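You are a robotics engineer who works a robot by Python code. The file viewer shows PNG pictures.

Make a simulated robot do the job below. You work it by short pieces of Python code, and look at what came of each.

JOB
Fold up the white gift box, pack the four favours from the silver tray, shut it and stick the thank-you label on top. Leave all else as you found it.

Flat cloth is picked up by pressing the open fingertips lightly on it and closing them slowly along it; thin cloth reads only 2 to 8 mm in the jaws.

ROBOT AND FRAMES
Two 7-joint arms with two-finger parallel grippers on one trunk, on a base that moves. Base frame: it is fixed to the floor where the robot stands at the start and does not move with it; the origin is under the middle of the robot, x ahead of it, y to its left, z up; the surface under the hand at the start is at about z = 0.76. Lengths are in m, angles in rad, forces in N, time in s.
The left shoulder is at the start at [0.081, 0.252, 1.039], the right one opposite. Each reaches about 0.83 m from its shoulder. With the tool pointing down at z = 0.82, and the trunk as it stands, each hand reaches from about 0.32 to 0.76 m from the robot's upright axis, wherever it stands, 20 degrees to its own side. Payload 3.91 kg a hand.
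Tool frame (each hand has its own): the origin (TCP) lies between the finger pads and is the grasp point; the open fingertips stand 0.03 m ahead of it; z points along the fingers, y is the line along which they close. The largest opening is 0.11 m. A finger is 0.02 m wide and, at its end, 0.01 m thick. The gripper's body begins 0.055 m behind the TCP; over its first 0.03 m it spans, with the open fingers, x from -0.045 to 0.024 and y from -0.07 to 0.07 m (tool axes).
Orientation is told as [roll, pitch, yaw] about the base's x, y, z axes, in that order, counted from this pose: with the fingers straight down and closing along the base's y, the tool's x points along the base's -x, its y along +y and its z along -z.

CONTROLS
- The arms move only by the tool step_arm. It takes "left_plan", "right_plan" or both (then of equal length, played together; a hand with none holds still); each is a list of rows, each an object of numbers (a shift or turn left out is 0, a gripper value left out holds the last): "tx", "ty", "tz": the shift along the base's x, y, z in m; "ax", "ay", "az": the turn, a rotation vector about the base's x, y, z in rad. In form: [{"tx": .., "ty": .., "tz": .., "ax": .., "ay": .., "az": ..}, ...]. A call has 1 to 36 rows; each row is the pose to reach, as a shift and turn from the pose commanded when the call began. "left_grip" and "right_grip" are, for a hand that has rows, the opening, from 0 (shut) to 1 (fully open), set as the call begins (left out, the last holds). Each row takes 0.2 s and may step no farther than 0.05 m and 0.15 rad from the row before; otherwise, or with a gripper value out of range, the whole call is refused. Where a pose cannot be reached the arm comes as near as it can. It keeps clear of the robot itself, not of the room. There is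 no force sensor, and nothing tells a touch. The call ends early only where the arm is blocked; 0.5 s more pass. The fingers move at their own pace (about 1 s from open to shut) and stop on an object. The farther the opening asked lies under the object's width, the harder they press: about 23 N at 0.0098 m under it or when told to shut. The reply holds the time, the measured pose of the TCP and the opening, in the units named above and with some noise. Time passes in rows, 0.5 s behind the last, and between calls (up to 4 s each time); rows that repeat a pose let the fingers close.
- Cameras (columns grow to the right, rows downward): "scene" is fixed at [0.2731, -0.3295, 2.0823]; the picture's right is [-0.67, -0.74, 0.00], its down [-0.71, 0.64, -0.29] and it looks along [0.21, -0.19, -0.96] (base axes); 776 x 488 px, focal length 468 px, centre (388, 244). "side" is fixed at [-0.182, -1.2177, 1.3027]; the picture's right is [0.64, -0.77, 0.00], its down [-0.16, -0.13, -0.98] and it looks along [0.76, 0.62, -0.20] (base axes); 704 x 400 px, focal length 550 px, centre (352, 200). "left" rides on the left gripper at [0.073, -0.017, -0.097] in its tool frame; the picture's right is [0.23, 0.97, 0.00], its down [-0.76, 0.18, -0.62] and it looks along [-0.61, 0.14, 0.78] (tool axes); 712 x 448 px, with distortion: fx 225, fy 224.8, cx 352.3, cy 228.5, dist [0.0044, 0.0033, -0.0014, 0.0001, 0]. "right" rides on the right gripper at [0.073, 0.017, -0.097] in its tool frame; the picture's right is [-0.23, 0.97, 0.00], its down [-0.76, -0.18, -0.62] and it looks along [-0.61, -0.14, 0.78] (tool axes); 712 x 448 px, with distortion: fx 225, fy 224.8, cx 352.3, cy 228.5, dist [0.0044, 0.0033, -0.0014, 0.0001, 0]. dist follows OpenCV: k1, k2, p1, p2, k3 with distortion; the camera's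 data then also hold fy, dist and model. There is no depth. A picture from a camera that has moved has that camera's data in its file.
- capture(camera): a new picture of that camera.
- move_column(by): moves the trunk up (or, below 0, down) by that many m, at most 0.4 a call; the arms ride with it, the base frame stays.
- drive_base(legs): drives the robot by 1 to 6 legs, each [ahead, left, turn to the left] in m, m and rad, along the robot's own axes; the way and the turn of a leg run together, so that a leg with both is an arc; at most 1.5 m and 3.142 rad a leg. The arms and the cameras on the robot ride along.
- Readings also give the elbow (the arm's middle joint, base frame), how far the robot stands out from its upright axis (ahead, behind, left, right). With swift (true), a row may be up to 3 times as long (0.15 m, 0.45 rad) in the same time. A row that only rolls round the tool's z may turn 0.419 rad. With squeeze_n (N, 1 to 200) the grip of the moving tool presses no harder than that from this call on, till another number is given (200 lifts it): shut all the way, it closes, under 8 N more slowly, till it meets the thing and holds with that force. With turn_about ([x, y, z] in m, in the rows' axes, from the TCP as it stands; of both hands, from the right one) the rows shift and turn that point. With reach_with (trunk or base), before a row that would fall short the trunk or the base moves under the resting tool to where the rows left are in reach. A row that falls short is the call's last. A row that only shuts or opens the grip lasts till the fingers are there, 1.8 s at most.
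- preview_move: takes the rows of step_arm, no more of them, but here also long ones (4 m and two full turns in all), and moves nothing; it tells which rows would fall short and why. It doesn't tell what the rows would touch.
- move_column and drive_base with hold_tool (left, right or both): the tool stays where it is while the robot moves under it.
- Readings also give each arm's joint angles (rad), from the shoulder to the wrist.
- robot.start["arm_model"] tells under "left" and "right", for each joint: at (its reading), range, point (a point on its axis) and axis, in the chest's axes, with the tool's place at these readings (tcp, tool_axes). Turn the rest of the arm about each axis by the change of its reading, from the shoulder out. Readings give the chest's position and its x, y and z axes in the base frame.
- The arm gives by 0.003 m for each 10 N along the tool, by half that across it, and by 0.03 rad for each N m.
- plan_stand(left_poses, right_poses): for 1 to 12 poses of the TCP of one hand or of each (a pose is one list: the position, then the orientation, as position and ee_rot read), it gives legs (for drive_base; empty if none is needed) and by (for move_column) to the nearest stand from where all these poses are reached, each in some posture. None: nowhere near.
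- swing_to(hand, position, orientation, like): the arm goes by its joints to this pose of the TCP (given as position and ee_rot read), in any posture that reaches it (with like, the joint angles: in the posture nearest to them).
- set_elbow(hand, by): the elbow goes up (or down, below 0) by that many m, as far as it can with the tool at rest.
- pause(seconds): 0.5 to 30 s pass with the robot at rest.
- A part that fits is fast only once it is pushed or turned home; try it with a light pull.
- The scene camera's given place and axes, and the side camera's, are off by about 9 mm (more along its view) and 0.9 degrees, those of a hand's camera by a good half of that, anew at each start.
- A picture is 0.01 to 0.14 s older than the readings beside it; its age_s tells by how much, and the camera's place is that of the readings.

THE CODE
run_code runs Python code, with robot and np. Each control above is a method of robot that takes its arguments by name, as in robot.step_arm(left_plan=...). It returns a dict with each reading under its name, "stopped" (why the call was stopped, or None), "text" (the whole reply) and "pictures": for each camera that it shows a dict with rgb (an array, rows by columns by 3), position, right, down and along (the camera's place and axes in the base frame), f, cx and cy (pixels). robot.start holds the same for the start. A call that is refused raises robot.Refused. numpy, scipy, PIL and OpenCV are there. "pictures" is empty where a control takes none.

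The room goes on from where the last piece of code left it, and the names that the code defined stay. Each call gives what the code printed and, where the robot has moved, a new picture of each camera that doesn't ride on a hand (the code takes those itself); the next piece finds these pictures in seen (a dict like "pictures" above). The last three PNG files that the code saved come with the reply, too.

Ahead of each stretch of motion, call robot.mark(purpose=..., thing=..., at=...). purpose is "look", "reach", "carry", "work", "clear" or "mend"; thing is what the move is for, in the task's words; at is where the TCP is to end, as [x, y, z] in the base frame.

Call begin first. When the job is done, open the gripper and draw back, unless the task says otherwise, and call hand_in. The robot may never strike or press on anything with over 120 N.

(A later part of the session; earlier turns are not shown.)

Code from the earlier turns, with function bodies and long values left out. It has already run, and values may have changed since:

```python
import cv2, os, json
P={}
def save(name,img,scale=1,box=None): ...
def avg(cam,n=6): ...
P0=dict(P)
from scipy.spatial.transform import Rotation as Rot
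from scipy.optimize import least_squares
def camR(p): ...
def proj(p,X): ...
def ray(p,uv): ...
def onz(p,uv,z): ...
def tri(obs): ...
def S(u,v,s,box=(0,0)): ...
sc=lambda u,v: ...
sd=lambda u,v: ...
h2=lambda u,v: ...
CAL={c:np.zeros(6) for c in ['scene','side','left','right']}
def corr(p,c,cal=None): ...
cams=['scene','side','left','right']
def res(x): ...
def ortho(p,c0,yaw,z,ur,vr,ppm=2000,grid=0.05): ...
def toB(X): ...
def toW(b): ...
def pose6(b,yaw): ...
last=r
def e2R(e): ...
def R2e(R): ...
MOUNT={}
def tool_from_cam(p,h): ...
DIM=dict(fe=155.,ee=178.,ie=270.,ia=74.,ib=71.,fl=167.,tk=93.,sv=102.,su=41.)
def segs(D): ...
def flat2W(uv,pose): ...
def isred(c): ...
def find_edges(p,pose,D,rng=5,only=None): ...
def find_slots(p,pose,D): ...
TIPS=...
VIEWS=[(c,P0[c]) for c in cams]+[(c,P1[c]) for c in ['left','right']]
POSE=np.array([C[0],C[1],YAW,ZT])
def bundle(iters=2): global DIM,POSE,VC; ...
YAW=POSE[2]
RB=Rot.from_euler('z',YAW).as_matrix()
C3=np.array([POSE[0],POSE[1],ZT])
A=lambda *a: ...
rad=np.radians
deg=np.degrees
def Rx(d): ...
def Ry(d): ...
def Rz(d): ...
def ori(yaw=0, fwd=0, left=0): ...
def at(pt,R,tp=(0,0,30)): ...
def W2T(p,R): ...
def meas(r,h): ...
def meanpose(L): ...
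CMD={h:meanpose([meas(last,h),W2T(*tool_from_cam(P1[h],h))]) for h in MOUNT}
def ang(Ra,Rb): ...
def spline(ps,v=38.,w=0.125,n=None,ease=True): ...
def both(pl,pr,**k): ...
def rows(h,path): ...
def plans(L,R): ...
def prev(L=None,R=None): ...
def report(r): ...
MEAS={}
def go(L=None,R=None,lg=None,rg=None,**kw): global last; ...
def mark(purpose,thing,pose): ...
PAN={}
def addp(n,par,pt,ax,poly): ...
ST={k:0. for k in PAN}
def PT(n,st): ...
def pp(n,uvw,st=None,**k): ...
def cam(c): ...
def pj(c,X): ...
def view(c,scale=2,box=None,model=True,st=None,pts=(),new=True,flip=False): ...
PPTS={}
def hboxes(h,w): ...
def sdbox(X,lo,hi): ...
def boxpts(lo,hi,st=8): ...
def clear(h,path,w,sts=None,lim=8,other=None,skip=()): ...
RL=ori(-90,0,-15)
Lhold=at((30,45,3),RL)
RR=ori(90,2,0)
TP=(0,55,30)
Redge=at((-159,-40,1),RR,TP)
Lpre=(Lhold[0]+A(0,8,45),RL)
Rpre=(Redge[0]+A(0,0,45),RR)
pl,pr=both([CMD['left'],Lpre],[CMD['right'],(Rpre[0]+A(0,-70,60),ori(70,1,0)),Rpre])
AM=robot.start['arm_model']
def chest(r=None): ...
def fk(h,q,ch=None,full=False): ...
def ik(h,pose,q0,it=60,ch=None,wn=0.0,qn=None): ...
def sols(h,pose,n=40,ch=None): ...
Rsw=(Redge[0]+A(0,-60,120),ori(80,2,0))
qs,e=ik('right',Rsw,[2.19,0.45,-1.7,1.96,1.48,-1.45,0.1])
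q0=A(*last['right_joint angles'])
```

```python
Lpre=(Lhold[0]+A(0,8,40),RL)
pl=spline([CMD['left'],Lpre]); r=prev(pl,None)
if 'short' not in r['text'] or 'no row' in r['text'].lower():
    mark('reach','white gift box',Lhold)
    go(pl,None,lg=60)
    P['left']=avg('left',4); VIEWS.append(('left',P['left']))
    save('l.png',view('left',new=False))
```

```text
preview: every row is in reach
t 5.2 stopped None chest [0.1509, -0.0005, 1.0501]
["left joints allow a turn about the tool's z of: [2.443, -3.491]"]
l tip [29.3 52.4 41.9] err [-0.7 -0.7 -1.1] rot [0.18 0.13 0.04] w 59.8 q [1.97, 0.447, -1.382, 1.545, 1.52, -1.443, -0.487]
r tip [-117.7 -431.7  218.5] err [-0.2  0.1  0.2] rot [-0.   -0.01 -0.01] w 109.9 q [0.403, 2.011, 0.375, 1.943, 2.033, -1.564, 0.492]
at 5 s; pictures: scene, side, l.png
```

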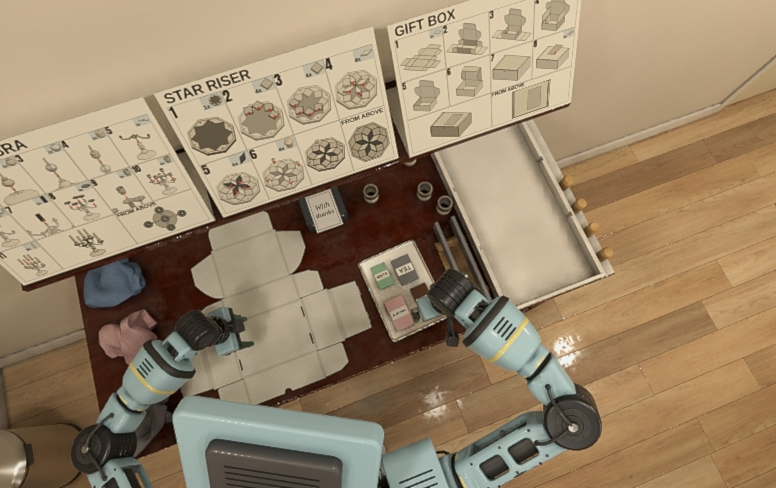

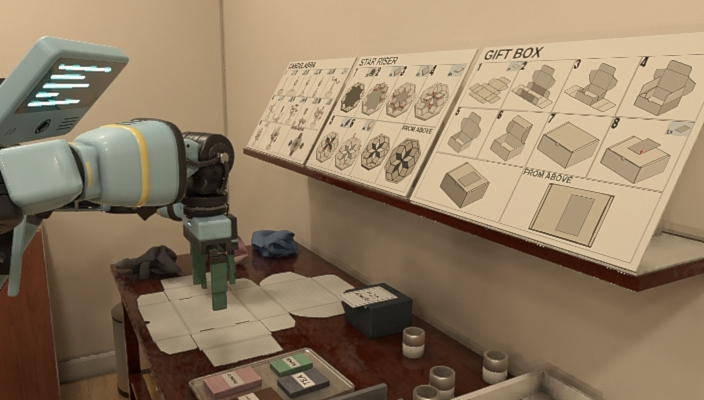

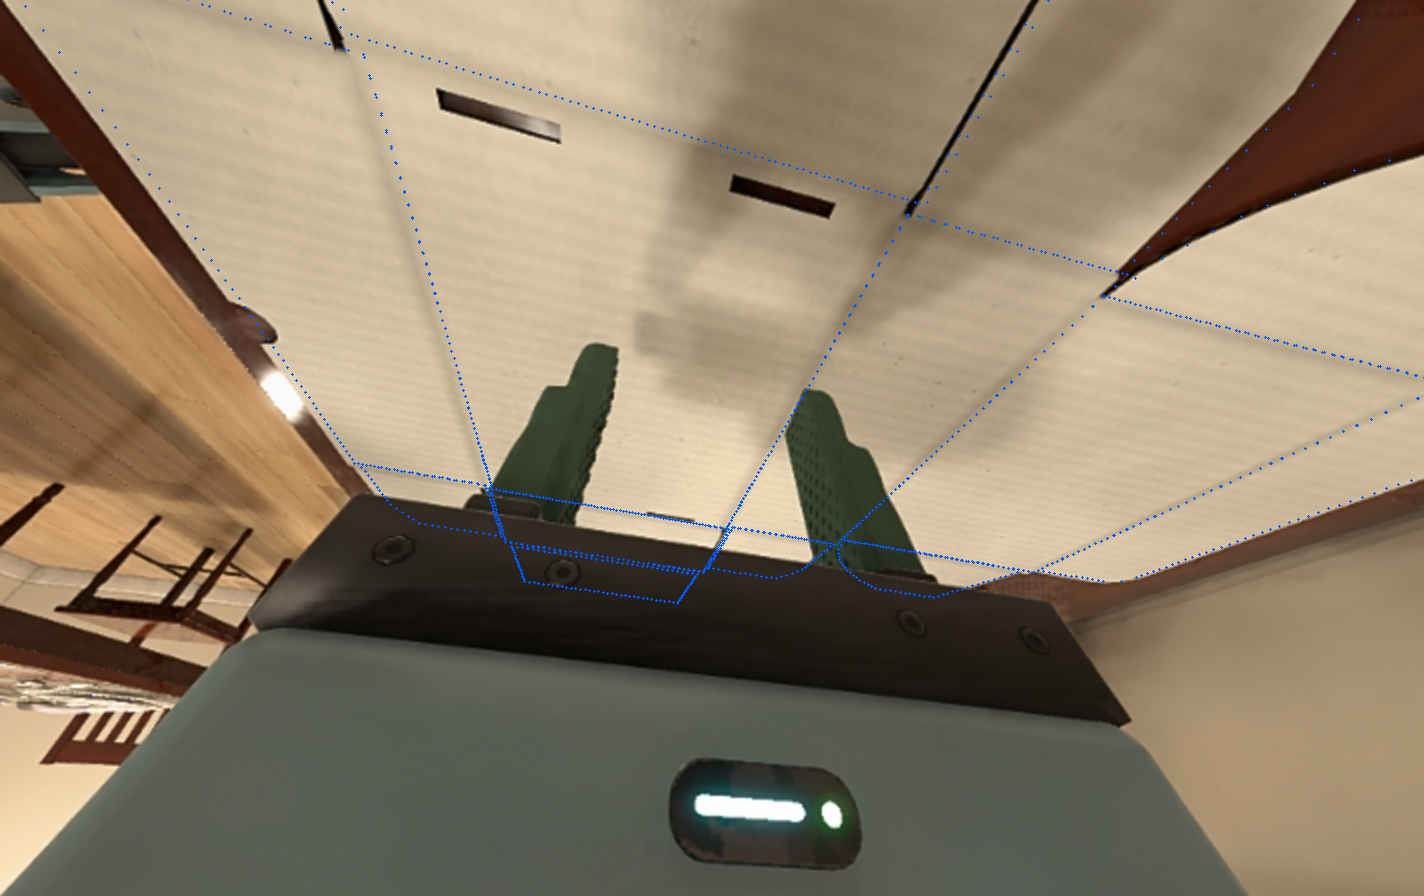

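```python
bundle(2)
print('blank in table frame',toB(POSE[[0,1,3]])*1000,deg(POSE[2]-YAW))
def rebase(h,r):
    CMD[h]=meanpose([meas(r,h),W2T(*tool_from_cam(robot.capture(camera=h)['pictures'][h],h))])
def swing(h,pose,like):
    global last
    r=robot.swing_to(hand=h,position=[float(x) for x in toW(pose[0]/1000)],orientation=[float(x) for x in R2e(RB@pose[1])],like=[float(x) for x in like])
    last=r; CMD[h]=pose; print(r['t'],r['stopped']); report(r); return r
mark('reach','white gift box',Redge)
swing('right',Rsw,qs)
P['right']=avg('right',4); VIEWS.append(('right',P['right']))
save('r.png',view('right',new=False))
```

```text
n [94, 103, 69, 80, 86, 38, 17] [4, 4, 4, 3, 4, 2, 3] rms 0.8202983822391778 tips [ 0.1304  0.4033  0.083  -0.1024 -0.03   -0.8701 -1.6688  0.444  -0.5395 -0.5182  0.7903  1.5526 -0.2023 -0.7879  0.0023  1.3452]
POSE [ 0.5858 -0.1703 -0.3716  0.7595] +- [0.0008 0.0005 0.0021 0.0008]
{'fe': np.float64(154.8), 'ee': np.float64(178.0), 'ie': np.float64(269.9), 'ia': np.float64(74.1), 'ib': np.float64(71.4), 'fl': np.float64(166.7), 'tk': np.float64(93.0), 'sv': np.float64(102.0), 'su': np.float64(40.7)}
scene [ 0.0001 -0.0005  0.0004  0.0014  0.0045  0.0047]
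side [ 0.0026 -0.001   0.0153  0.0067 -0.0086  0.0102]
left [-0.0003 -0.0006 -0.0019  0.0016  0.0013  0.0056]
right [ 0.003   0.0001 -0.0008  0.0103  0.0013  0.0053]
blank in table frame [-1.1227 -0.1352  2.4642] 0.07260958719770456
10.0 None
l tip [30.6 52.3 41.8] err [ 0.6 -0.8 -1.1] rot [0.2  0.06 0.19] w 59.8 q [1.96, 0.447, -1.386, 1.539, 1.515, -1.436, -0.489]
r tip [-104.4 -100.6  122.7] err [-0.3 -0.5 -0.2] rot [-0.16 -0.   -0.01] w 109.9 q [2.321, 0.55, -1.578, 2.065, 1.7, -1.574, 0.11]
at 10 s; pictures: scene, side, r.png
```

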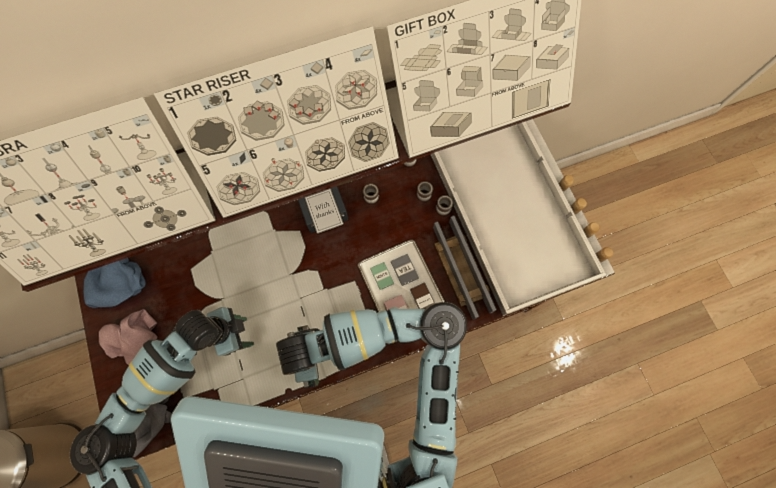

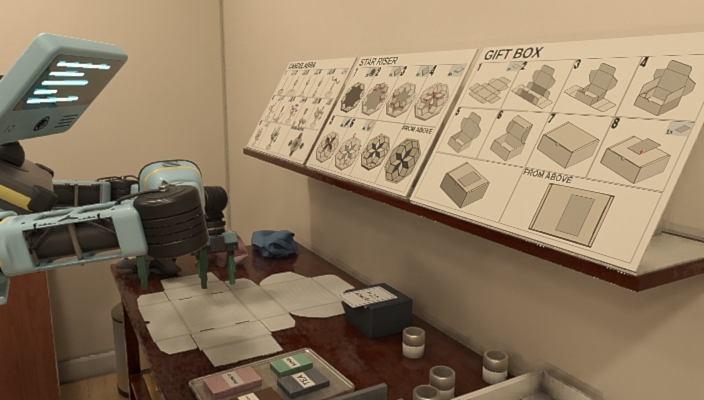

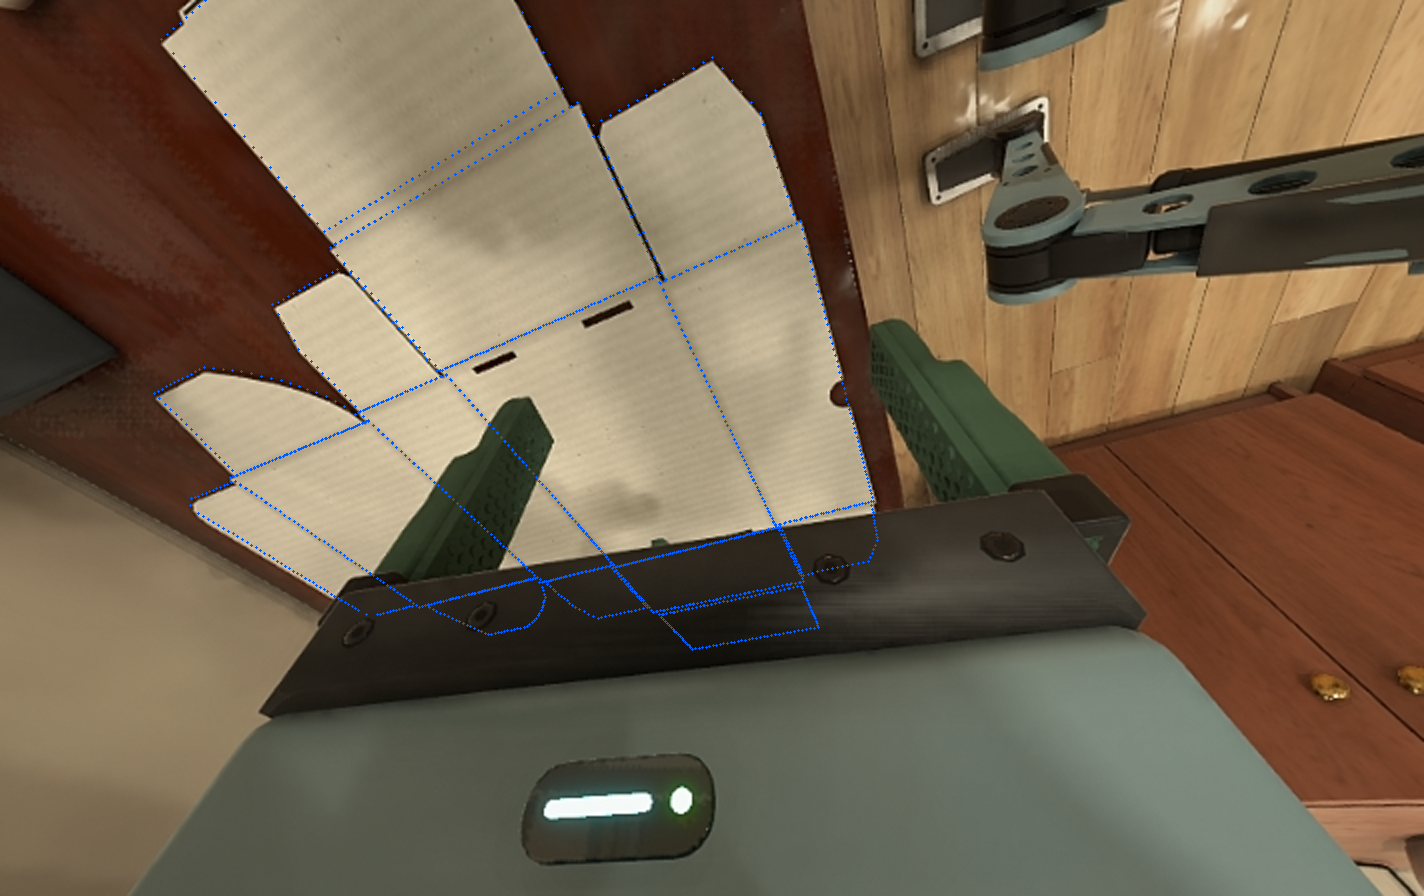

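```python
bundle(2)
b=toB(POSE[[0,1,3]])*1000; print('blank in table frame',b,deg(POSE[2]-YAW))
ST.update(du=b[0],dv=b[1],dyaw=deg(POSE[2]-YAW),dh=b[2])
CMD['left']=(CMD['left'][0]+A(0,-.7,-1.0),Rot.from_rotvec(rad([.18,.08,.1])).as_matrix()@CMD['left'][1])
Lhold=at((30,45,b[2]-4),RL,(-10,0,30))
Rnear=at((b[0]-155-4,-40,b[2]+6),RR,TP)
pl=spline([CMD['left'],(Lhold[0]+A(0,0,12),RL)],v=15)+spline([(Lhold[0]+A(0,0,12),RL),Lhold],n=3,ease=False)
pr=spline([CMD['right'],(Rnear[0]+A(0,-4,35),RR),Rnear],v=28)
prev(pl,pr); print(len(pl),len(pr))
go(pl,pr)
save('r.png',view('right')); save('l.png',view('left'))
```

```text
n [94, 103, 69, 80, 86, 38, 17, 51] [4, 4, 4, 3, 4, 2, 3, 2] rms 0.7936952930433012 tips [ 0.1646  0.3863  0.1139 -0.1479 -0.1747 -0.9276 -1.7912  0.3666 -0.4544 -0.1931  0.8817  1.8115 -0.3931 -0.5622 -0.1373  1.5125]
POSE [ 0.5859 -0.1701 -0.3716  0.7597] +- [0.0007 0.0005 0.002  0.0008]
{'fe': np.float64(154.8), 'ee': np.float64(177.9), 'ie': np.float64(269.8), 'ia': np.float64(74.1), 'ib': np.float64(71.4), 'fl': np.float64(166.6), 'tk': np.float64(93.0), 'sv': np.float64(102.0), 'su': np.float64(40.7)}
scene [-0.0001 -0.0004  0.0005  0.0014  0.0046  0.0046]
side [ 0.0024 -0.0013  0.0156  0.0067 -0.0086  0.0103]
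left [-0.0003 -0.0006 -0.002   0.0016  0.0012  0.0055]
right [ 0.0031 -0.     -0.0009  0.0105  0.0019  0.0046]
blank in table frame [-1.1052  0.0554  2.6666] 0.07088703969968776
preview: every row is in reach
7 7
t 12.4 stopped None chest [0.1462, 0.0006, 1.0552]
["left joints allow a turn about the tool's z of: [2.443, -3.491]", "right joints allow a turn about the tool's z of: [2.967, -2.967]"]
l tip [30.2 54.   8.5] err [ 0.2 -0.4 12.3] rot [-0.49 -0.05 -0.09] w 59.7 q [1.894, 0.452, -1.4, 1.522, 1.471, -1.379, -0.525]
r tip [-105.5  -41.    12.3] err [-0.3 -1.   1.7] rot [ 0.09  0.06 -0.06] w 109.9 q [2.126, 0.36, -1.717, 1.957, 1.456, -1.435, 0.028]
at 12 s; pictures: scene, side, r.png, l.png
```

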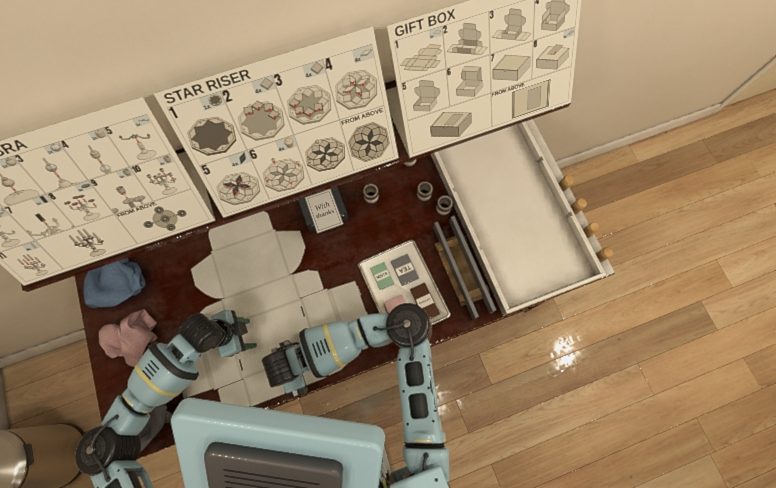

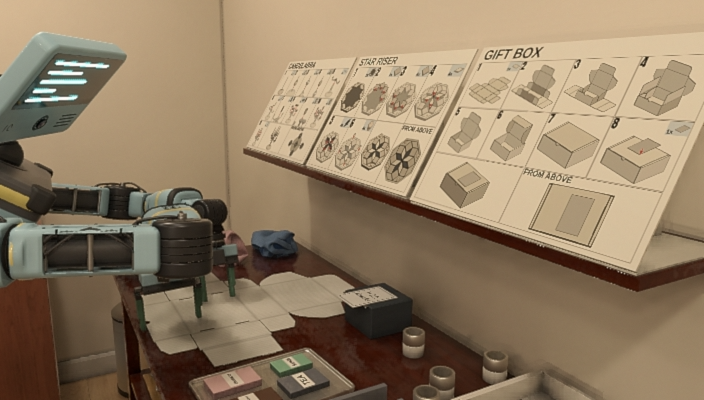

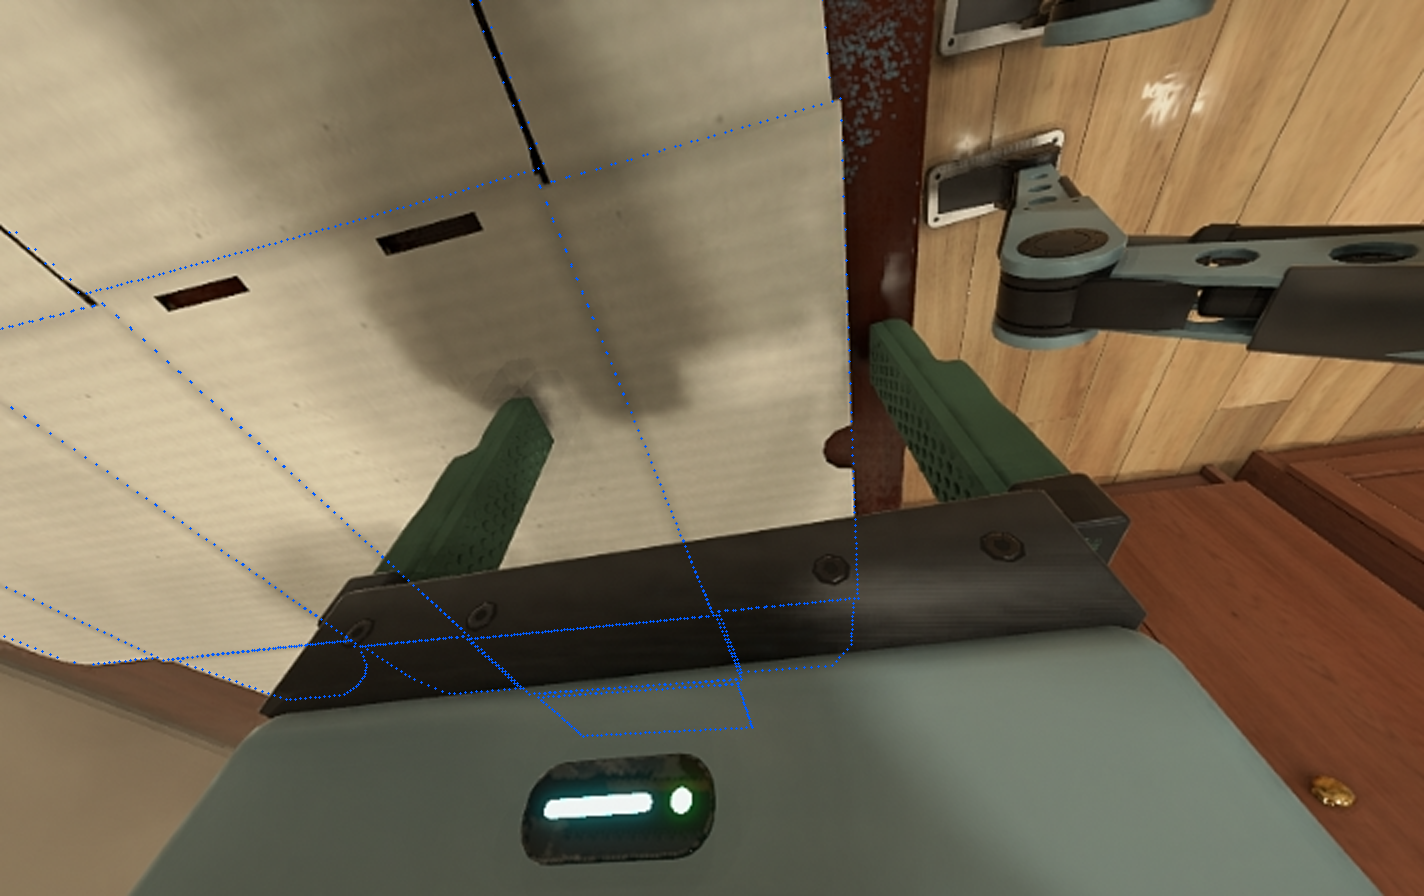

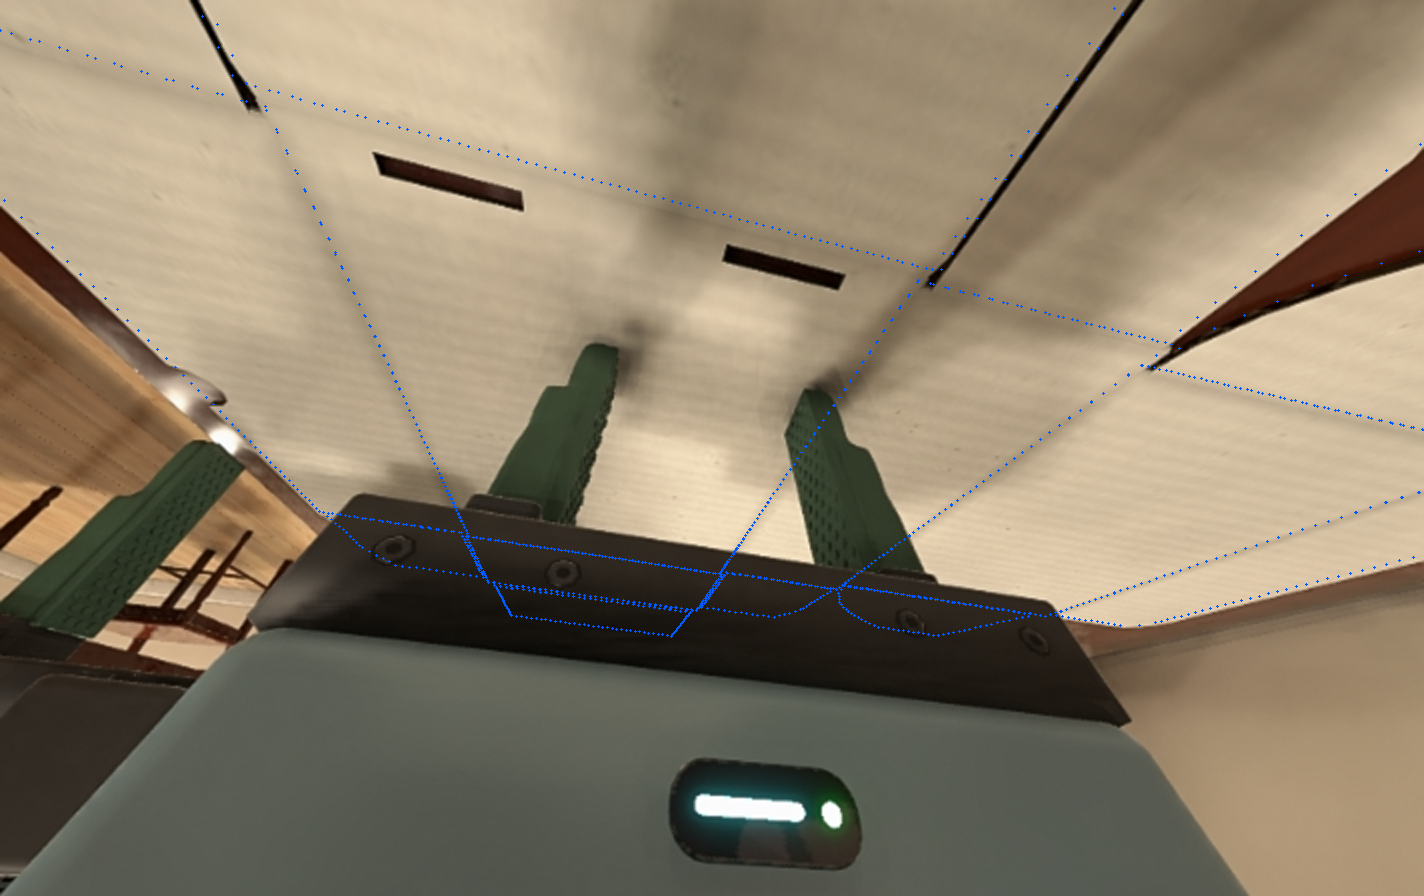

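```python
Lh2=(Lhold[0]+A(0,0,7.5),RL)
Rt=at((b[0]-155-4,-40,1.0),RR,TP)
go(spline([CMD['left'],Lh2],n=3,ease=False),spline([CMD['right'],Rt],n=3,ease=False))
tp=lambda q,t=TP:q[0]+q[1]@A(*t)
print('outer pad edge',tp(MEAS['right']),'inner',tp(MEAS['right'],(0,-55,30)))
save('r.png',view('right',4,(330,110,560,290),model=False)); save('l.png',view('left',4,(0,130,440,300),model=False))
```

```text
t 13.4 stopped None chest [0.1492, -0.0002, 1.0553]
["left joints allow a turn about the tool's z of: [2.443, -3.491]", "right joints allow a turn about the tool's z of: [2.967, -2.967]"]
l tip [29.7 54.   8.1] err [-0.3 -0.5  4.5] rot [-0.19 -0.03 -0.05] w 59.7 q [1.895, 0.45, -1.4, 1.525, 1.47, -1.386, -0.52]
r tip [-104.9  -40.     5.1] err [0.4 0.  2.2] rot [0.02 0.31 0.05] w 109.9 q [2.114, 0.356, -1.724, 1.948, 1.445, -1.429, 0.024]
outer pad edge [-159.8955  -40.03      3.4865] inner [-49.9436 -39.9308   6.7368]
at 13 s; pictures: scene, side, r.png, l.png
```

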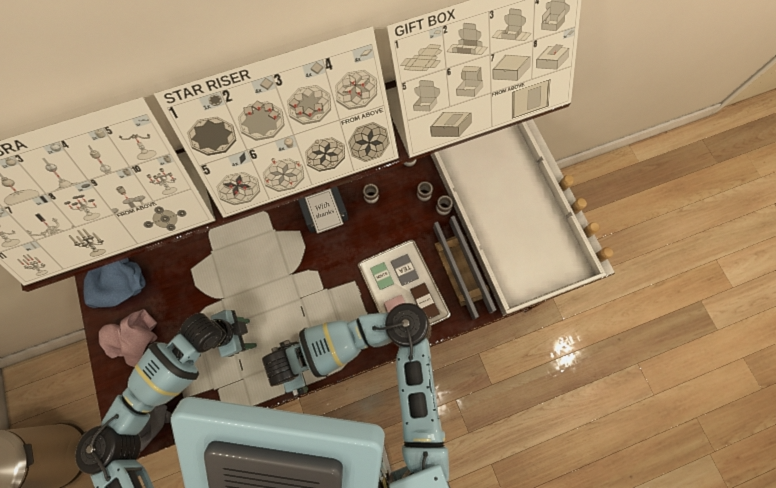

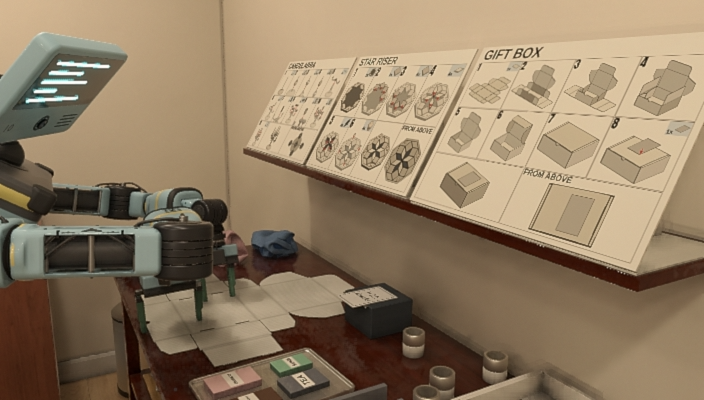

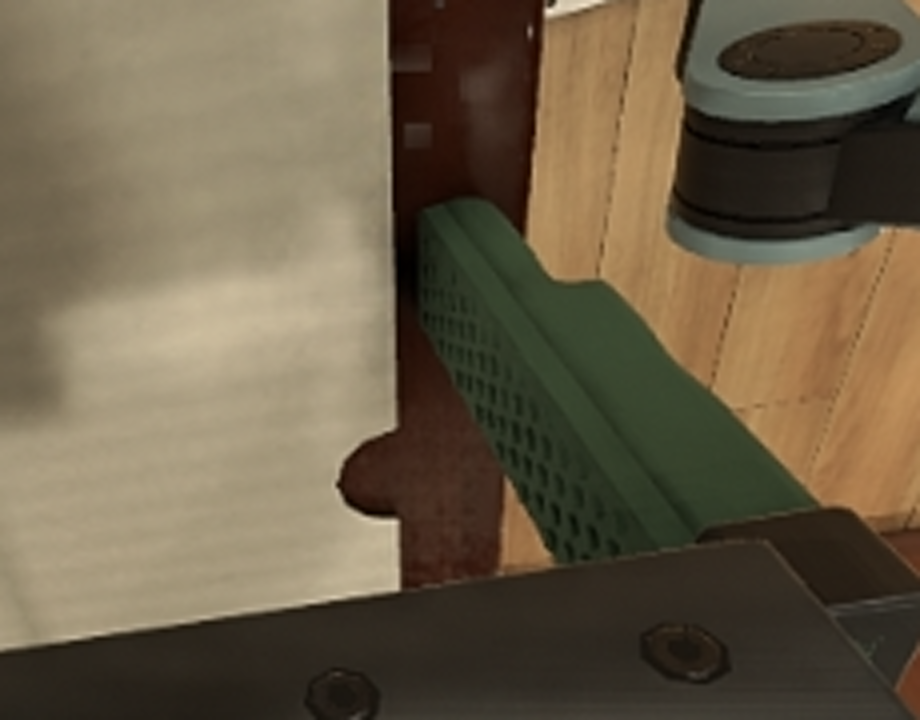

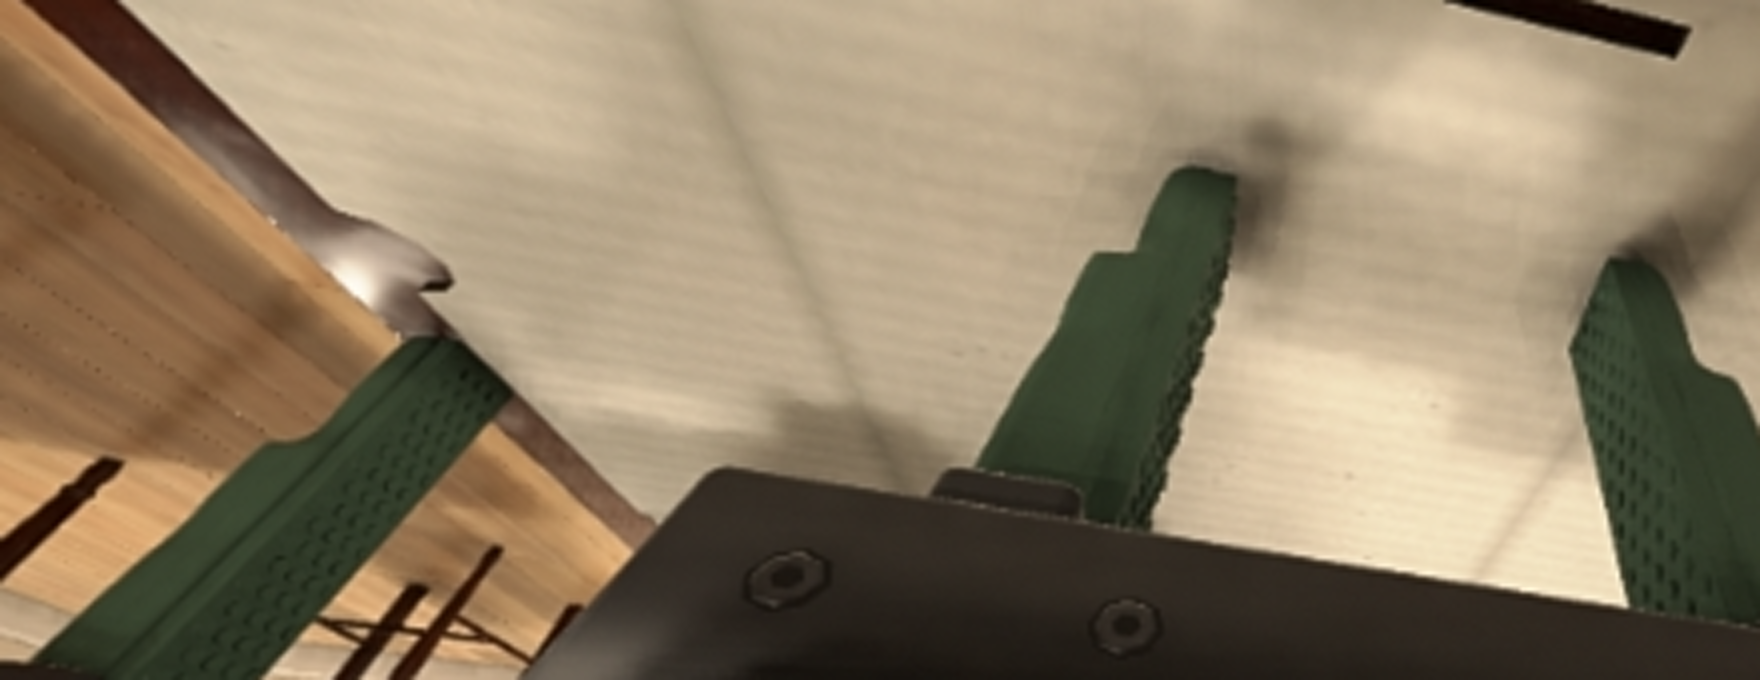

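```python
VIEWS+= [('left',P['left']),('right',P['right'])]
bundle(2)
print('blank in table frame',toB(POSE[[0,1,3]])*1000,deg(POSE[2]-YAW))
print(np.round(np.array(VC)*1000,1))
m=MEAS['right']
pts=[tp(m,(sx,55,30)) for sx in(-10,10)]
save('l.png',view('left',10,(70,190,160,250),model=['front'],pts=pts,new=False))
save('r.png',view('right',10,(400,140,490,250),model=['front'],pts=pts,new=False))
im=cv2.resize(P['left']['rgb'][60:160,170:440],None,fx=6,fy=6,interpolation=cv2.INTER_CUBIC); im=(255*(im/255.)**0.5).astype(np.uint8); save('s.png',im)
```

```text
n [94, 103, 69, 80, 86, 38, 17, 51, 12, 13] [4, 4, 4, 3, 4, 2, 3, 2, 2, 1] rms 0.7604896572891028 tips [ 0.2687  0.5982  0.2254 -0.0276 -0.4888 -0.9186 -2.0416  0.3211 -0.2545 -0.0499  1.0373  1.8594 -0.8236 -0.3022 -0.5204  1.6496]
POSE [ 0.5855 -0.1701 -0.3719  0.7604] +- [0.0005 0.0005 0.0018 0.0007]
{'fe': np.float64(154.6), 'ee': np.float64(177.7), 'ie': np.float64(269.5), 'ia': np.float64(73.9), 'ib': np.float64(71.3), 'fl': np.float64(166.4), 'tk': np.float64(92.8), 'sv': np.float64(101.8), 'su': np.float64(40.7)}
scene [-0.0003 -0.0003  0.0015  0.0016  0.0045  0.0045]
side [ 0.0016 -0.0015  0.0169  0.0067 -0.0088  0.0102]
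left [-0.0002 -0.0006 -0.0023  0.0018  0.0013  0.0051]
right [ 0.0033 -0.0001 -0.0013  0.0108  0.0023  0.0045]
blank in table frame [-1.4828 -0.1055  3.4073] 0.05802192805545177
[[-0.  -0.   0.   0.   0.   0. ]
 [ 0.  -0.   0.   0.  -0.   0. ]
 [ 0.1 -0.1 -0.9 -0.4  0.4 -0. ]
 [ 0.8  0.1  0.   0.9 -1.1  0.3]
 [-0.4 -0.2  0.2  0.1  0.2  0.3]
 [ 0.3 -0.5 -0.2 -1.   0.   0.6]
 [ 1.7  0.7  0.   0.3 -0.7  0.9]
 [ 0.1 -0.7 -0.2 -0.4  0.4 -0.9]
 [ 0.3 -0.7 -0.5 -0.  -0.3 -1. ]
 [-0.  -0.6 -0.4 -0.1  0.2  0.1]]
at 13 s; pictures: l.png, r.png, s.png
```

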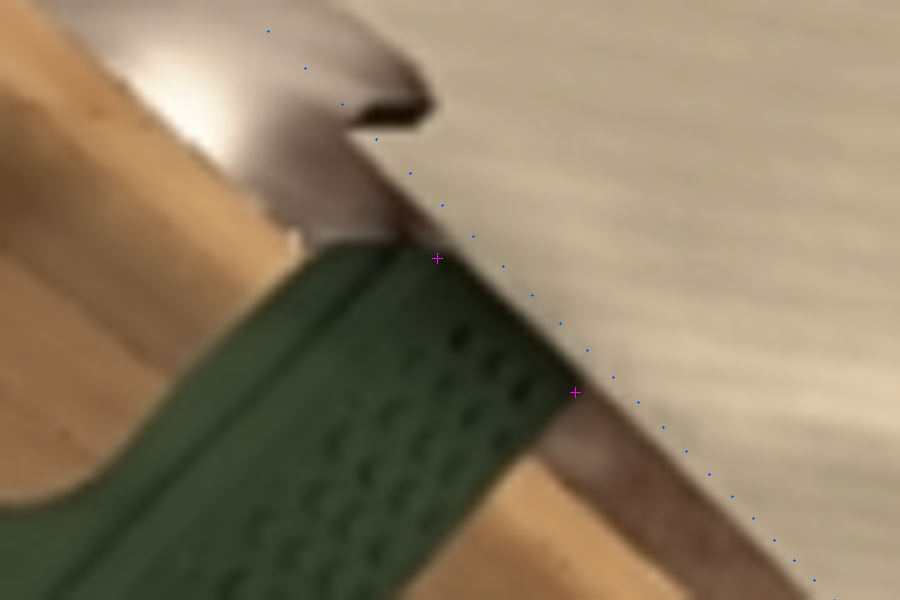

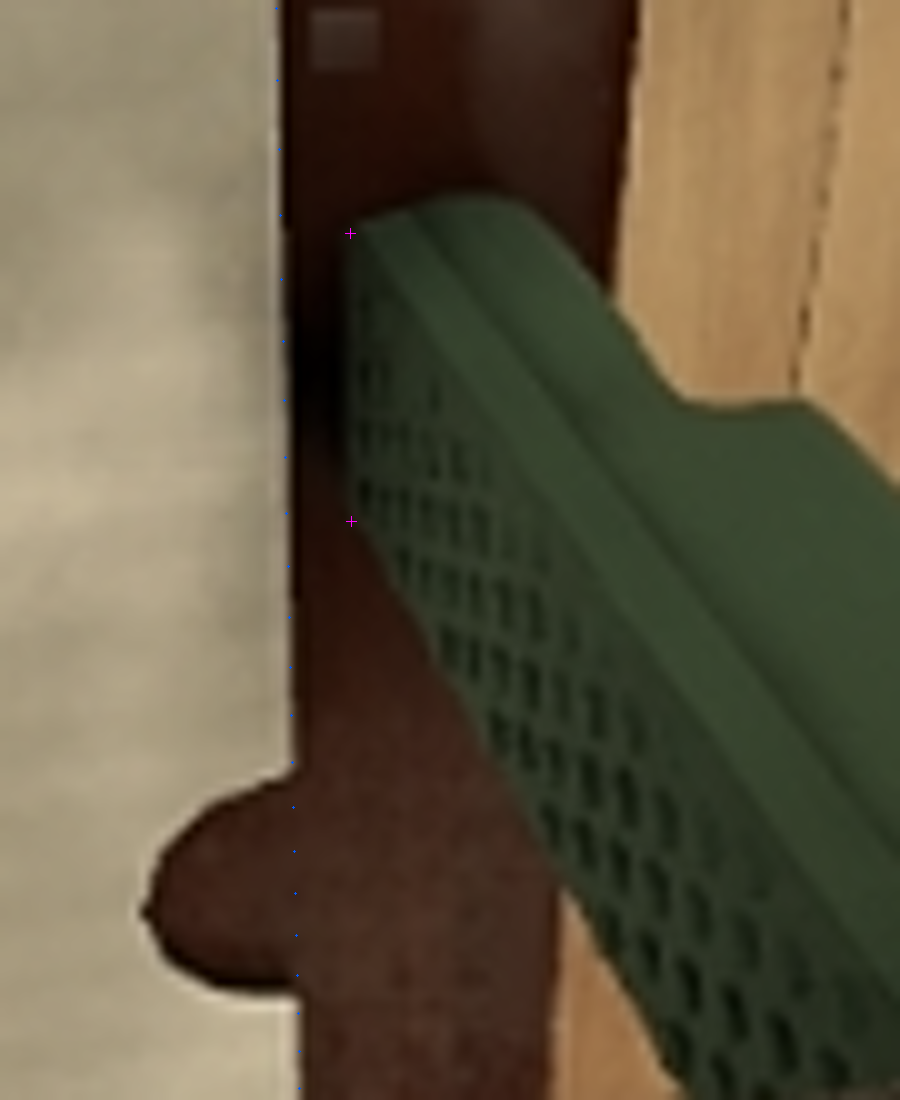

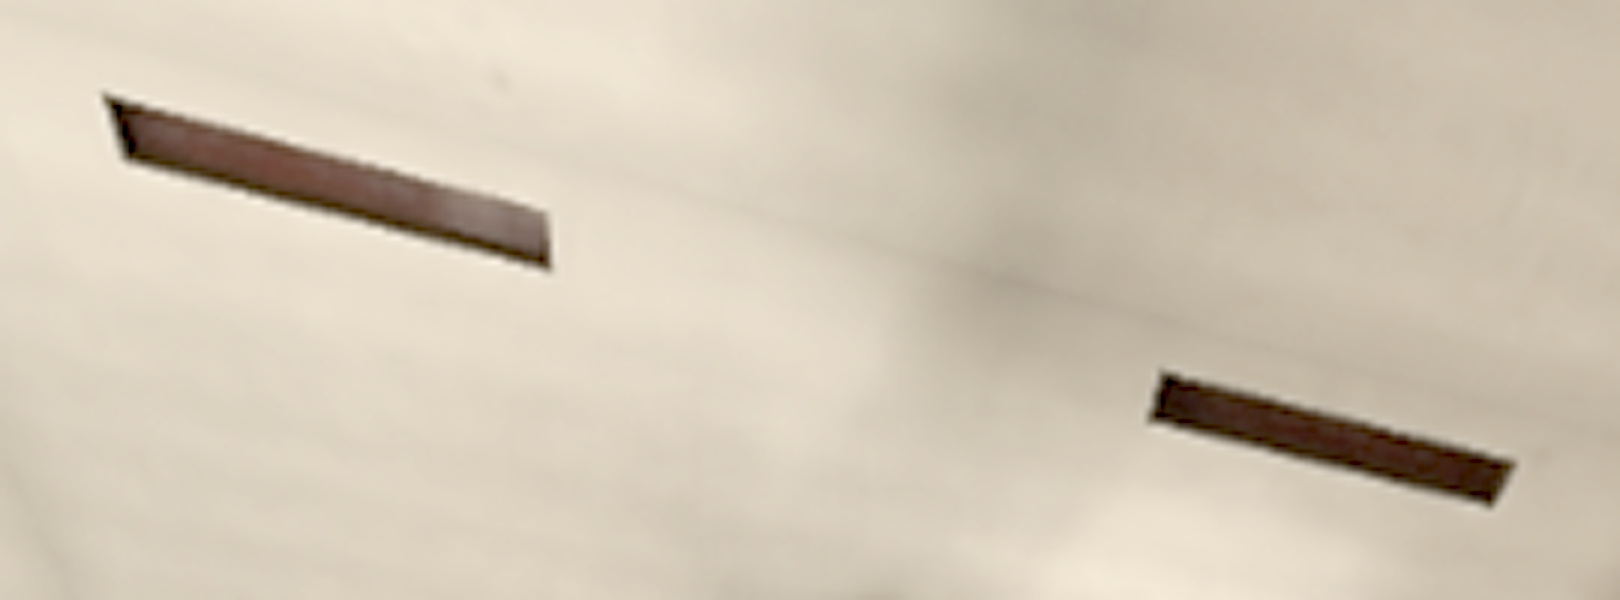

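```python
import inspect
ZTOP=0.7622
def bundle(iters=2):
    global POSE,DIM,VC
    dk=list(DIM); nv=len(VIEWS); VC=VC+[np.zeros(6)]*(nv-len(VC))
    for it in range(iters):
        cp=[corr(corr(p,c),'x',{'x':VC[j]}) for j,(c,p) in enumerate(VIEWS)]
        E=[find_edges(p,POSE,DIM) for p in cp]; SL=[find_slots(p,POSE,DIM) for p in cp]
        def res(x):
            cal={c:x[6*i:6*i+6] for i,c in enumerate(cams)}; pose=x[24:28]; D=dict(zip(dk,x[28:28+len(dk)]*1000)); vc=x[28+len(dk):].reshape(nv,6); r=[(pose[3]-ZTOP)/0.0002]; SG=segs(D)
            for j,(c,p) in enumerate(VIEWS):
                q=corr(corr(p,c,cal),'x',{'x':vc[j]})
                if E[j]:
                    m=np.array([np.array(SG[i][0])*(1-f)+np.array(SG[i][1])*f for i,f,_,_ in E[j]])
                    r+=list(((proj(q,flat2W(m,pose))-np.array([e[2] for e in E[j]]))*np.array([e[3] for e in E[j]])).sum(1)/0.6)
                for su,sv,uv in SL[j]: r+=list((proj(q,flat2W([su*D['su'],sv*D['sv']],pose))[0]-uv)/0.6)
                r+=list(vc[j]/(np.array([.0007]*3+[.0015]*3) if c in MOUNT else 1e-5))
            for c in cams:
                s=1 if c in('scene','side') else .55
                r+=list(cal[c][:3]/(np.array([.005,.005,.008])*s))+list(cal[c][3:]/(0.009*s))
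            for h in TIPS:
                t,M=MOUNT[h]; p=dict(P0[h]); p['position']=t; p['right'],p['down'],p['along']=M
                for X,uv in TIPS[h]: r+=list((proj(corr(p,h,cal),np.array(X)*[1.04,1,1])[0]-uv)/0.8)
            return np.array(r)
        x0=np.r_[np.concatenate([CAL[c] for c in cams]),POSE,np.array([DIM[k] for k in dk])/1000,np.concatenate(VC)]
        s=least_squares(res,x0,loss='soft_l1',x_scale=1e-3); x=s.x
        for i,c in enumerate(cams): CAL[c]=x[6*i:6*i+6]
        POSE=x[24:28]; DIM=dict(zip(dk,x[28:28+len(dk)]*1000)); VC=list(x[28+len(dk):].reshape(nv,6))
    print('rms',np.sqrt(np.mean(s.fun**2)),'tips',s.fun[-16:]); print('POSE',POSE); print({k:round(float(v),1) for k,v in DIM.items()})
    for c in cams: print(c,CAL[c])
bundle(2)
C3[2]=0.7602
for h in CMD: CMD[h]=(CMD[h][0]-A(0,0,3.2),CMD[h][1]); MEAS[h]=(MEAS[h][0]-A(0,0,3.2),MEAS[h][1])
b=toB(POSE[[0,1,3]])*1000; print('blank',b,deg(POSE[2]-YAW)); ST.update(du=b[0],dv=b[1],dyaw=deg(POSE[2]-YAW),dh=b[2])
def onh(c,uv,h): return toB(onz(cam(c) if isinstance(c,str) else c,uv,C3[2]+h/1000))*1000
print('edge',onh('right',S(289,380,10,(400,140)),2),'pad',onh('right',S(346,380,10,(400,140)),0.3), tp(MEAS['right']),tp(CMD['right']))
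```

```text
rms 0.5836380091832968 tips [ 0.8114 -0.4656  0.7391  0.1808 -0.672  -2.1074 -2.7317  0.2051 -0.1166 -0.8271  1.7031  2.0936 -1.7236 -1.0033 -1.3301  2.1632]
POSE [ 0.5851 -0.1701 -0.3722  0.762 ]
{'fe': 154.4, 'ee': 177.5, 'ie': 269.1, 'ia': 73.8, 'ib': 71.2, 'fl': 166.1, 'tk': 92.8, 'sv': 101.7, 'su': 40.6}
scene [-0.0003 -0.0002  0.0018  0.0018  0.0046  0.0041]
side [ 0.0007 -0.0022  0.0186  0.0065 -0.0088  0.01  ]
left [-0.0001 -0.0002 -0.003   0.0017  0.0016  0.0047]
right [ 0.0034  0.0001 -0.0023  0.0108  0.0024  0.0043]
blank [-1.8504 -0.269   1.8279] 0.037779916783768075
edge [-156.2455  -41.9331    2.    ] pad [-160.0389  -40.2307    0.3   ] [-159.8955  -40.03      0.2865] [-160.1052  -40.       -2.2   ]
at 13 s; pictures: none, as the robot has not moved
```

```python
Hu=-76.5+ST['du']; Lw=77.9
def fpt(th,r,v=-40): return A(Hu-r*np.cos(rad(th)),v,1.0+r*np.sin(rad(th)))
path=[at((-157.5,-40,-0.8),RR,TP),at((-155,-40,-0.5),RR,TP),at((-154,-40,-0.3),RR,TP)]
for th in [1.5,5,10,17,25,34,43,52,58,60]:
    path.append(at(fpt(th,Lw-2.2-1.0*np.sin(rad(th))),RR,TP))
prev(None,path)
mark('work','white gift box: front wall',path[-1])
go(None,path)
ST['front']=60
save('l.png',view('left')); save('r.png',view('right'))
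```

```text
preview: every row is in reach
t 16.9 stopped None chest [0.1497, 0.0006, 1.0573]
["right joints allow a turn about the tool's z of: [3.142, -2.793]"]
l tip [30.4 54.   5.3] err [ 0.4 -0.5  4.8] rot [-0.29  0.    0.04] w 59.7 q [1.894, 0.45, -1.4, 1.524, 1.468, -1.382, -0.52]
r tip [-60.4 -39.9  67.2] err [ 0.4  0.  -0.6] rot [ 0.12  0.13 -0.  ] w 110.1 q [2.208, 0.346, -1.634, 1.813, 1.581, -1.511, -0.115]
at 17 s; pictures: scene, side, l.png, r.png
```

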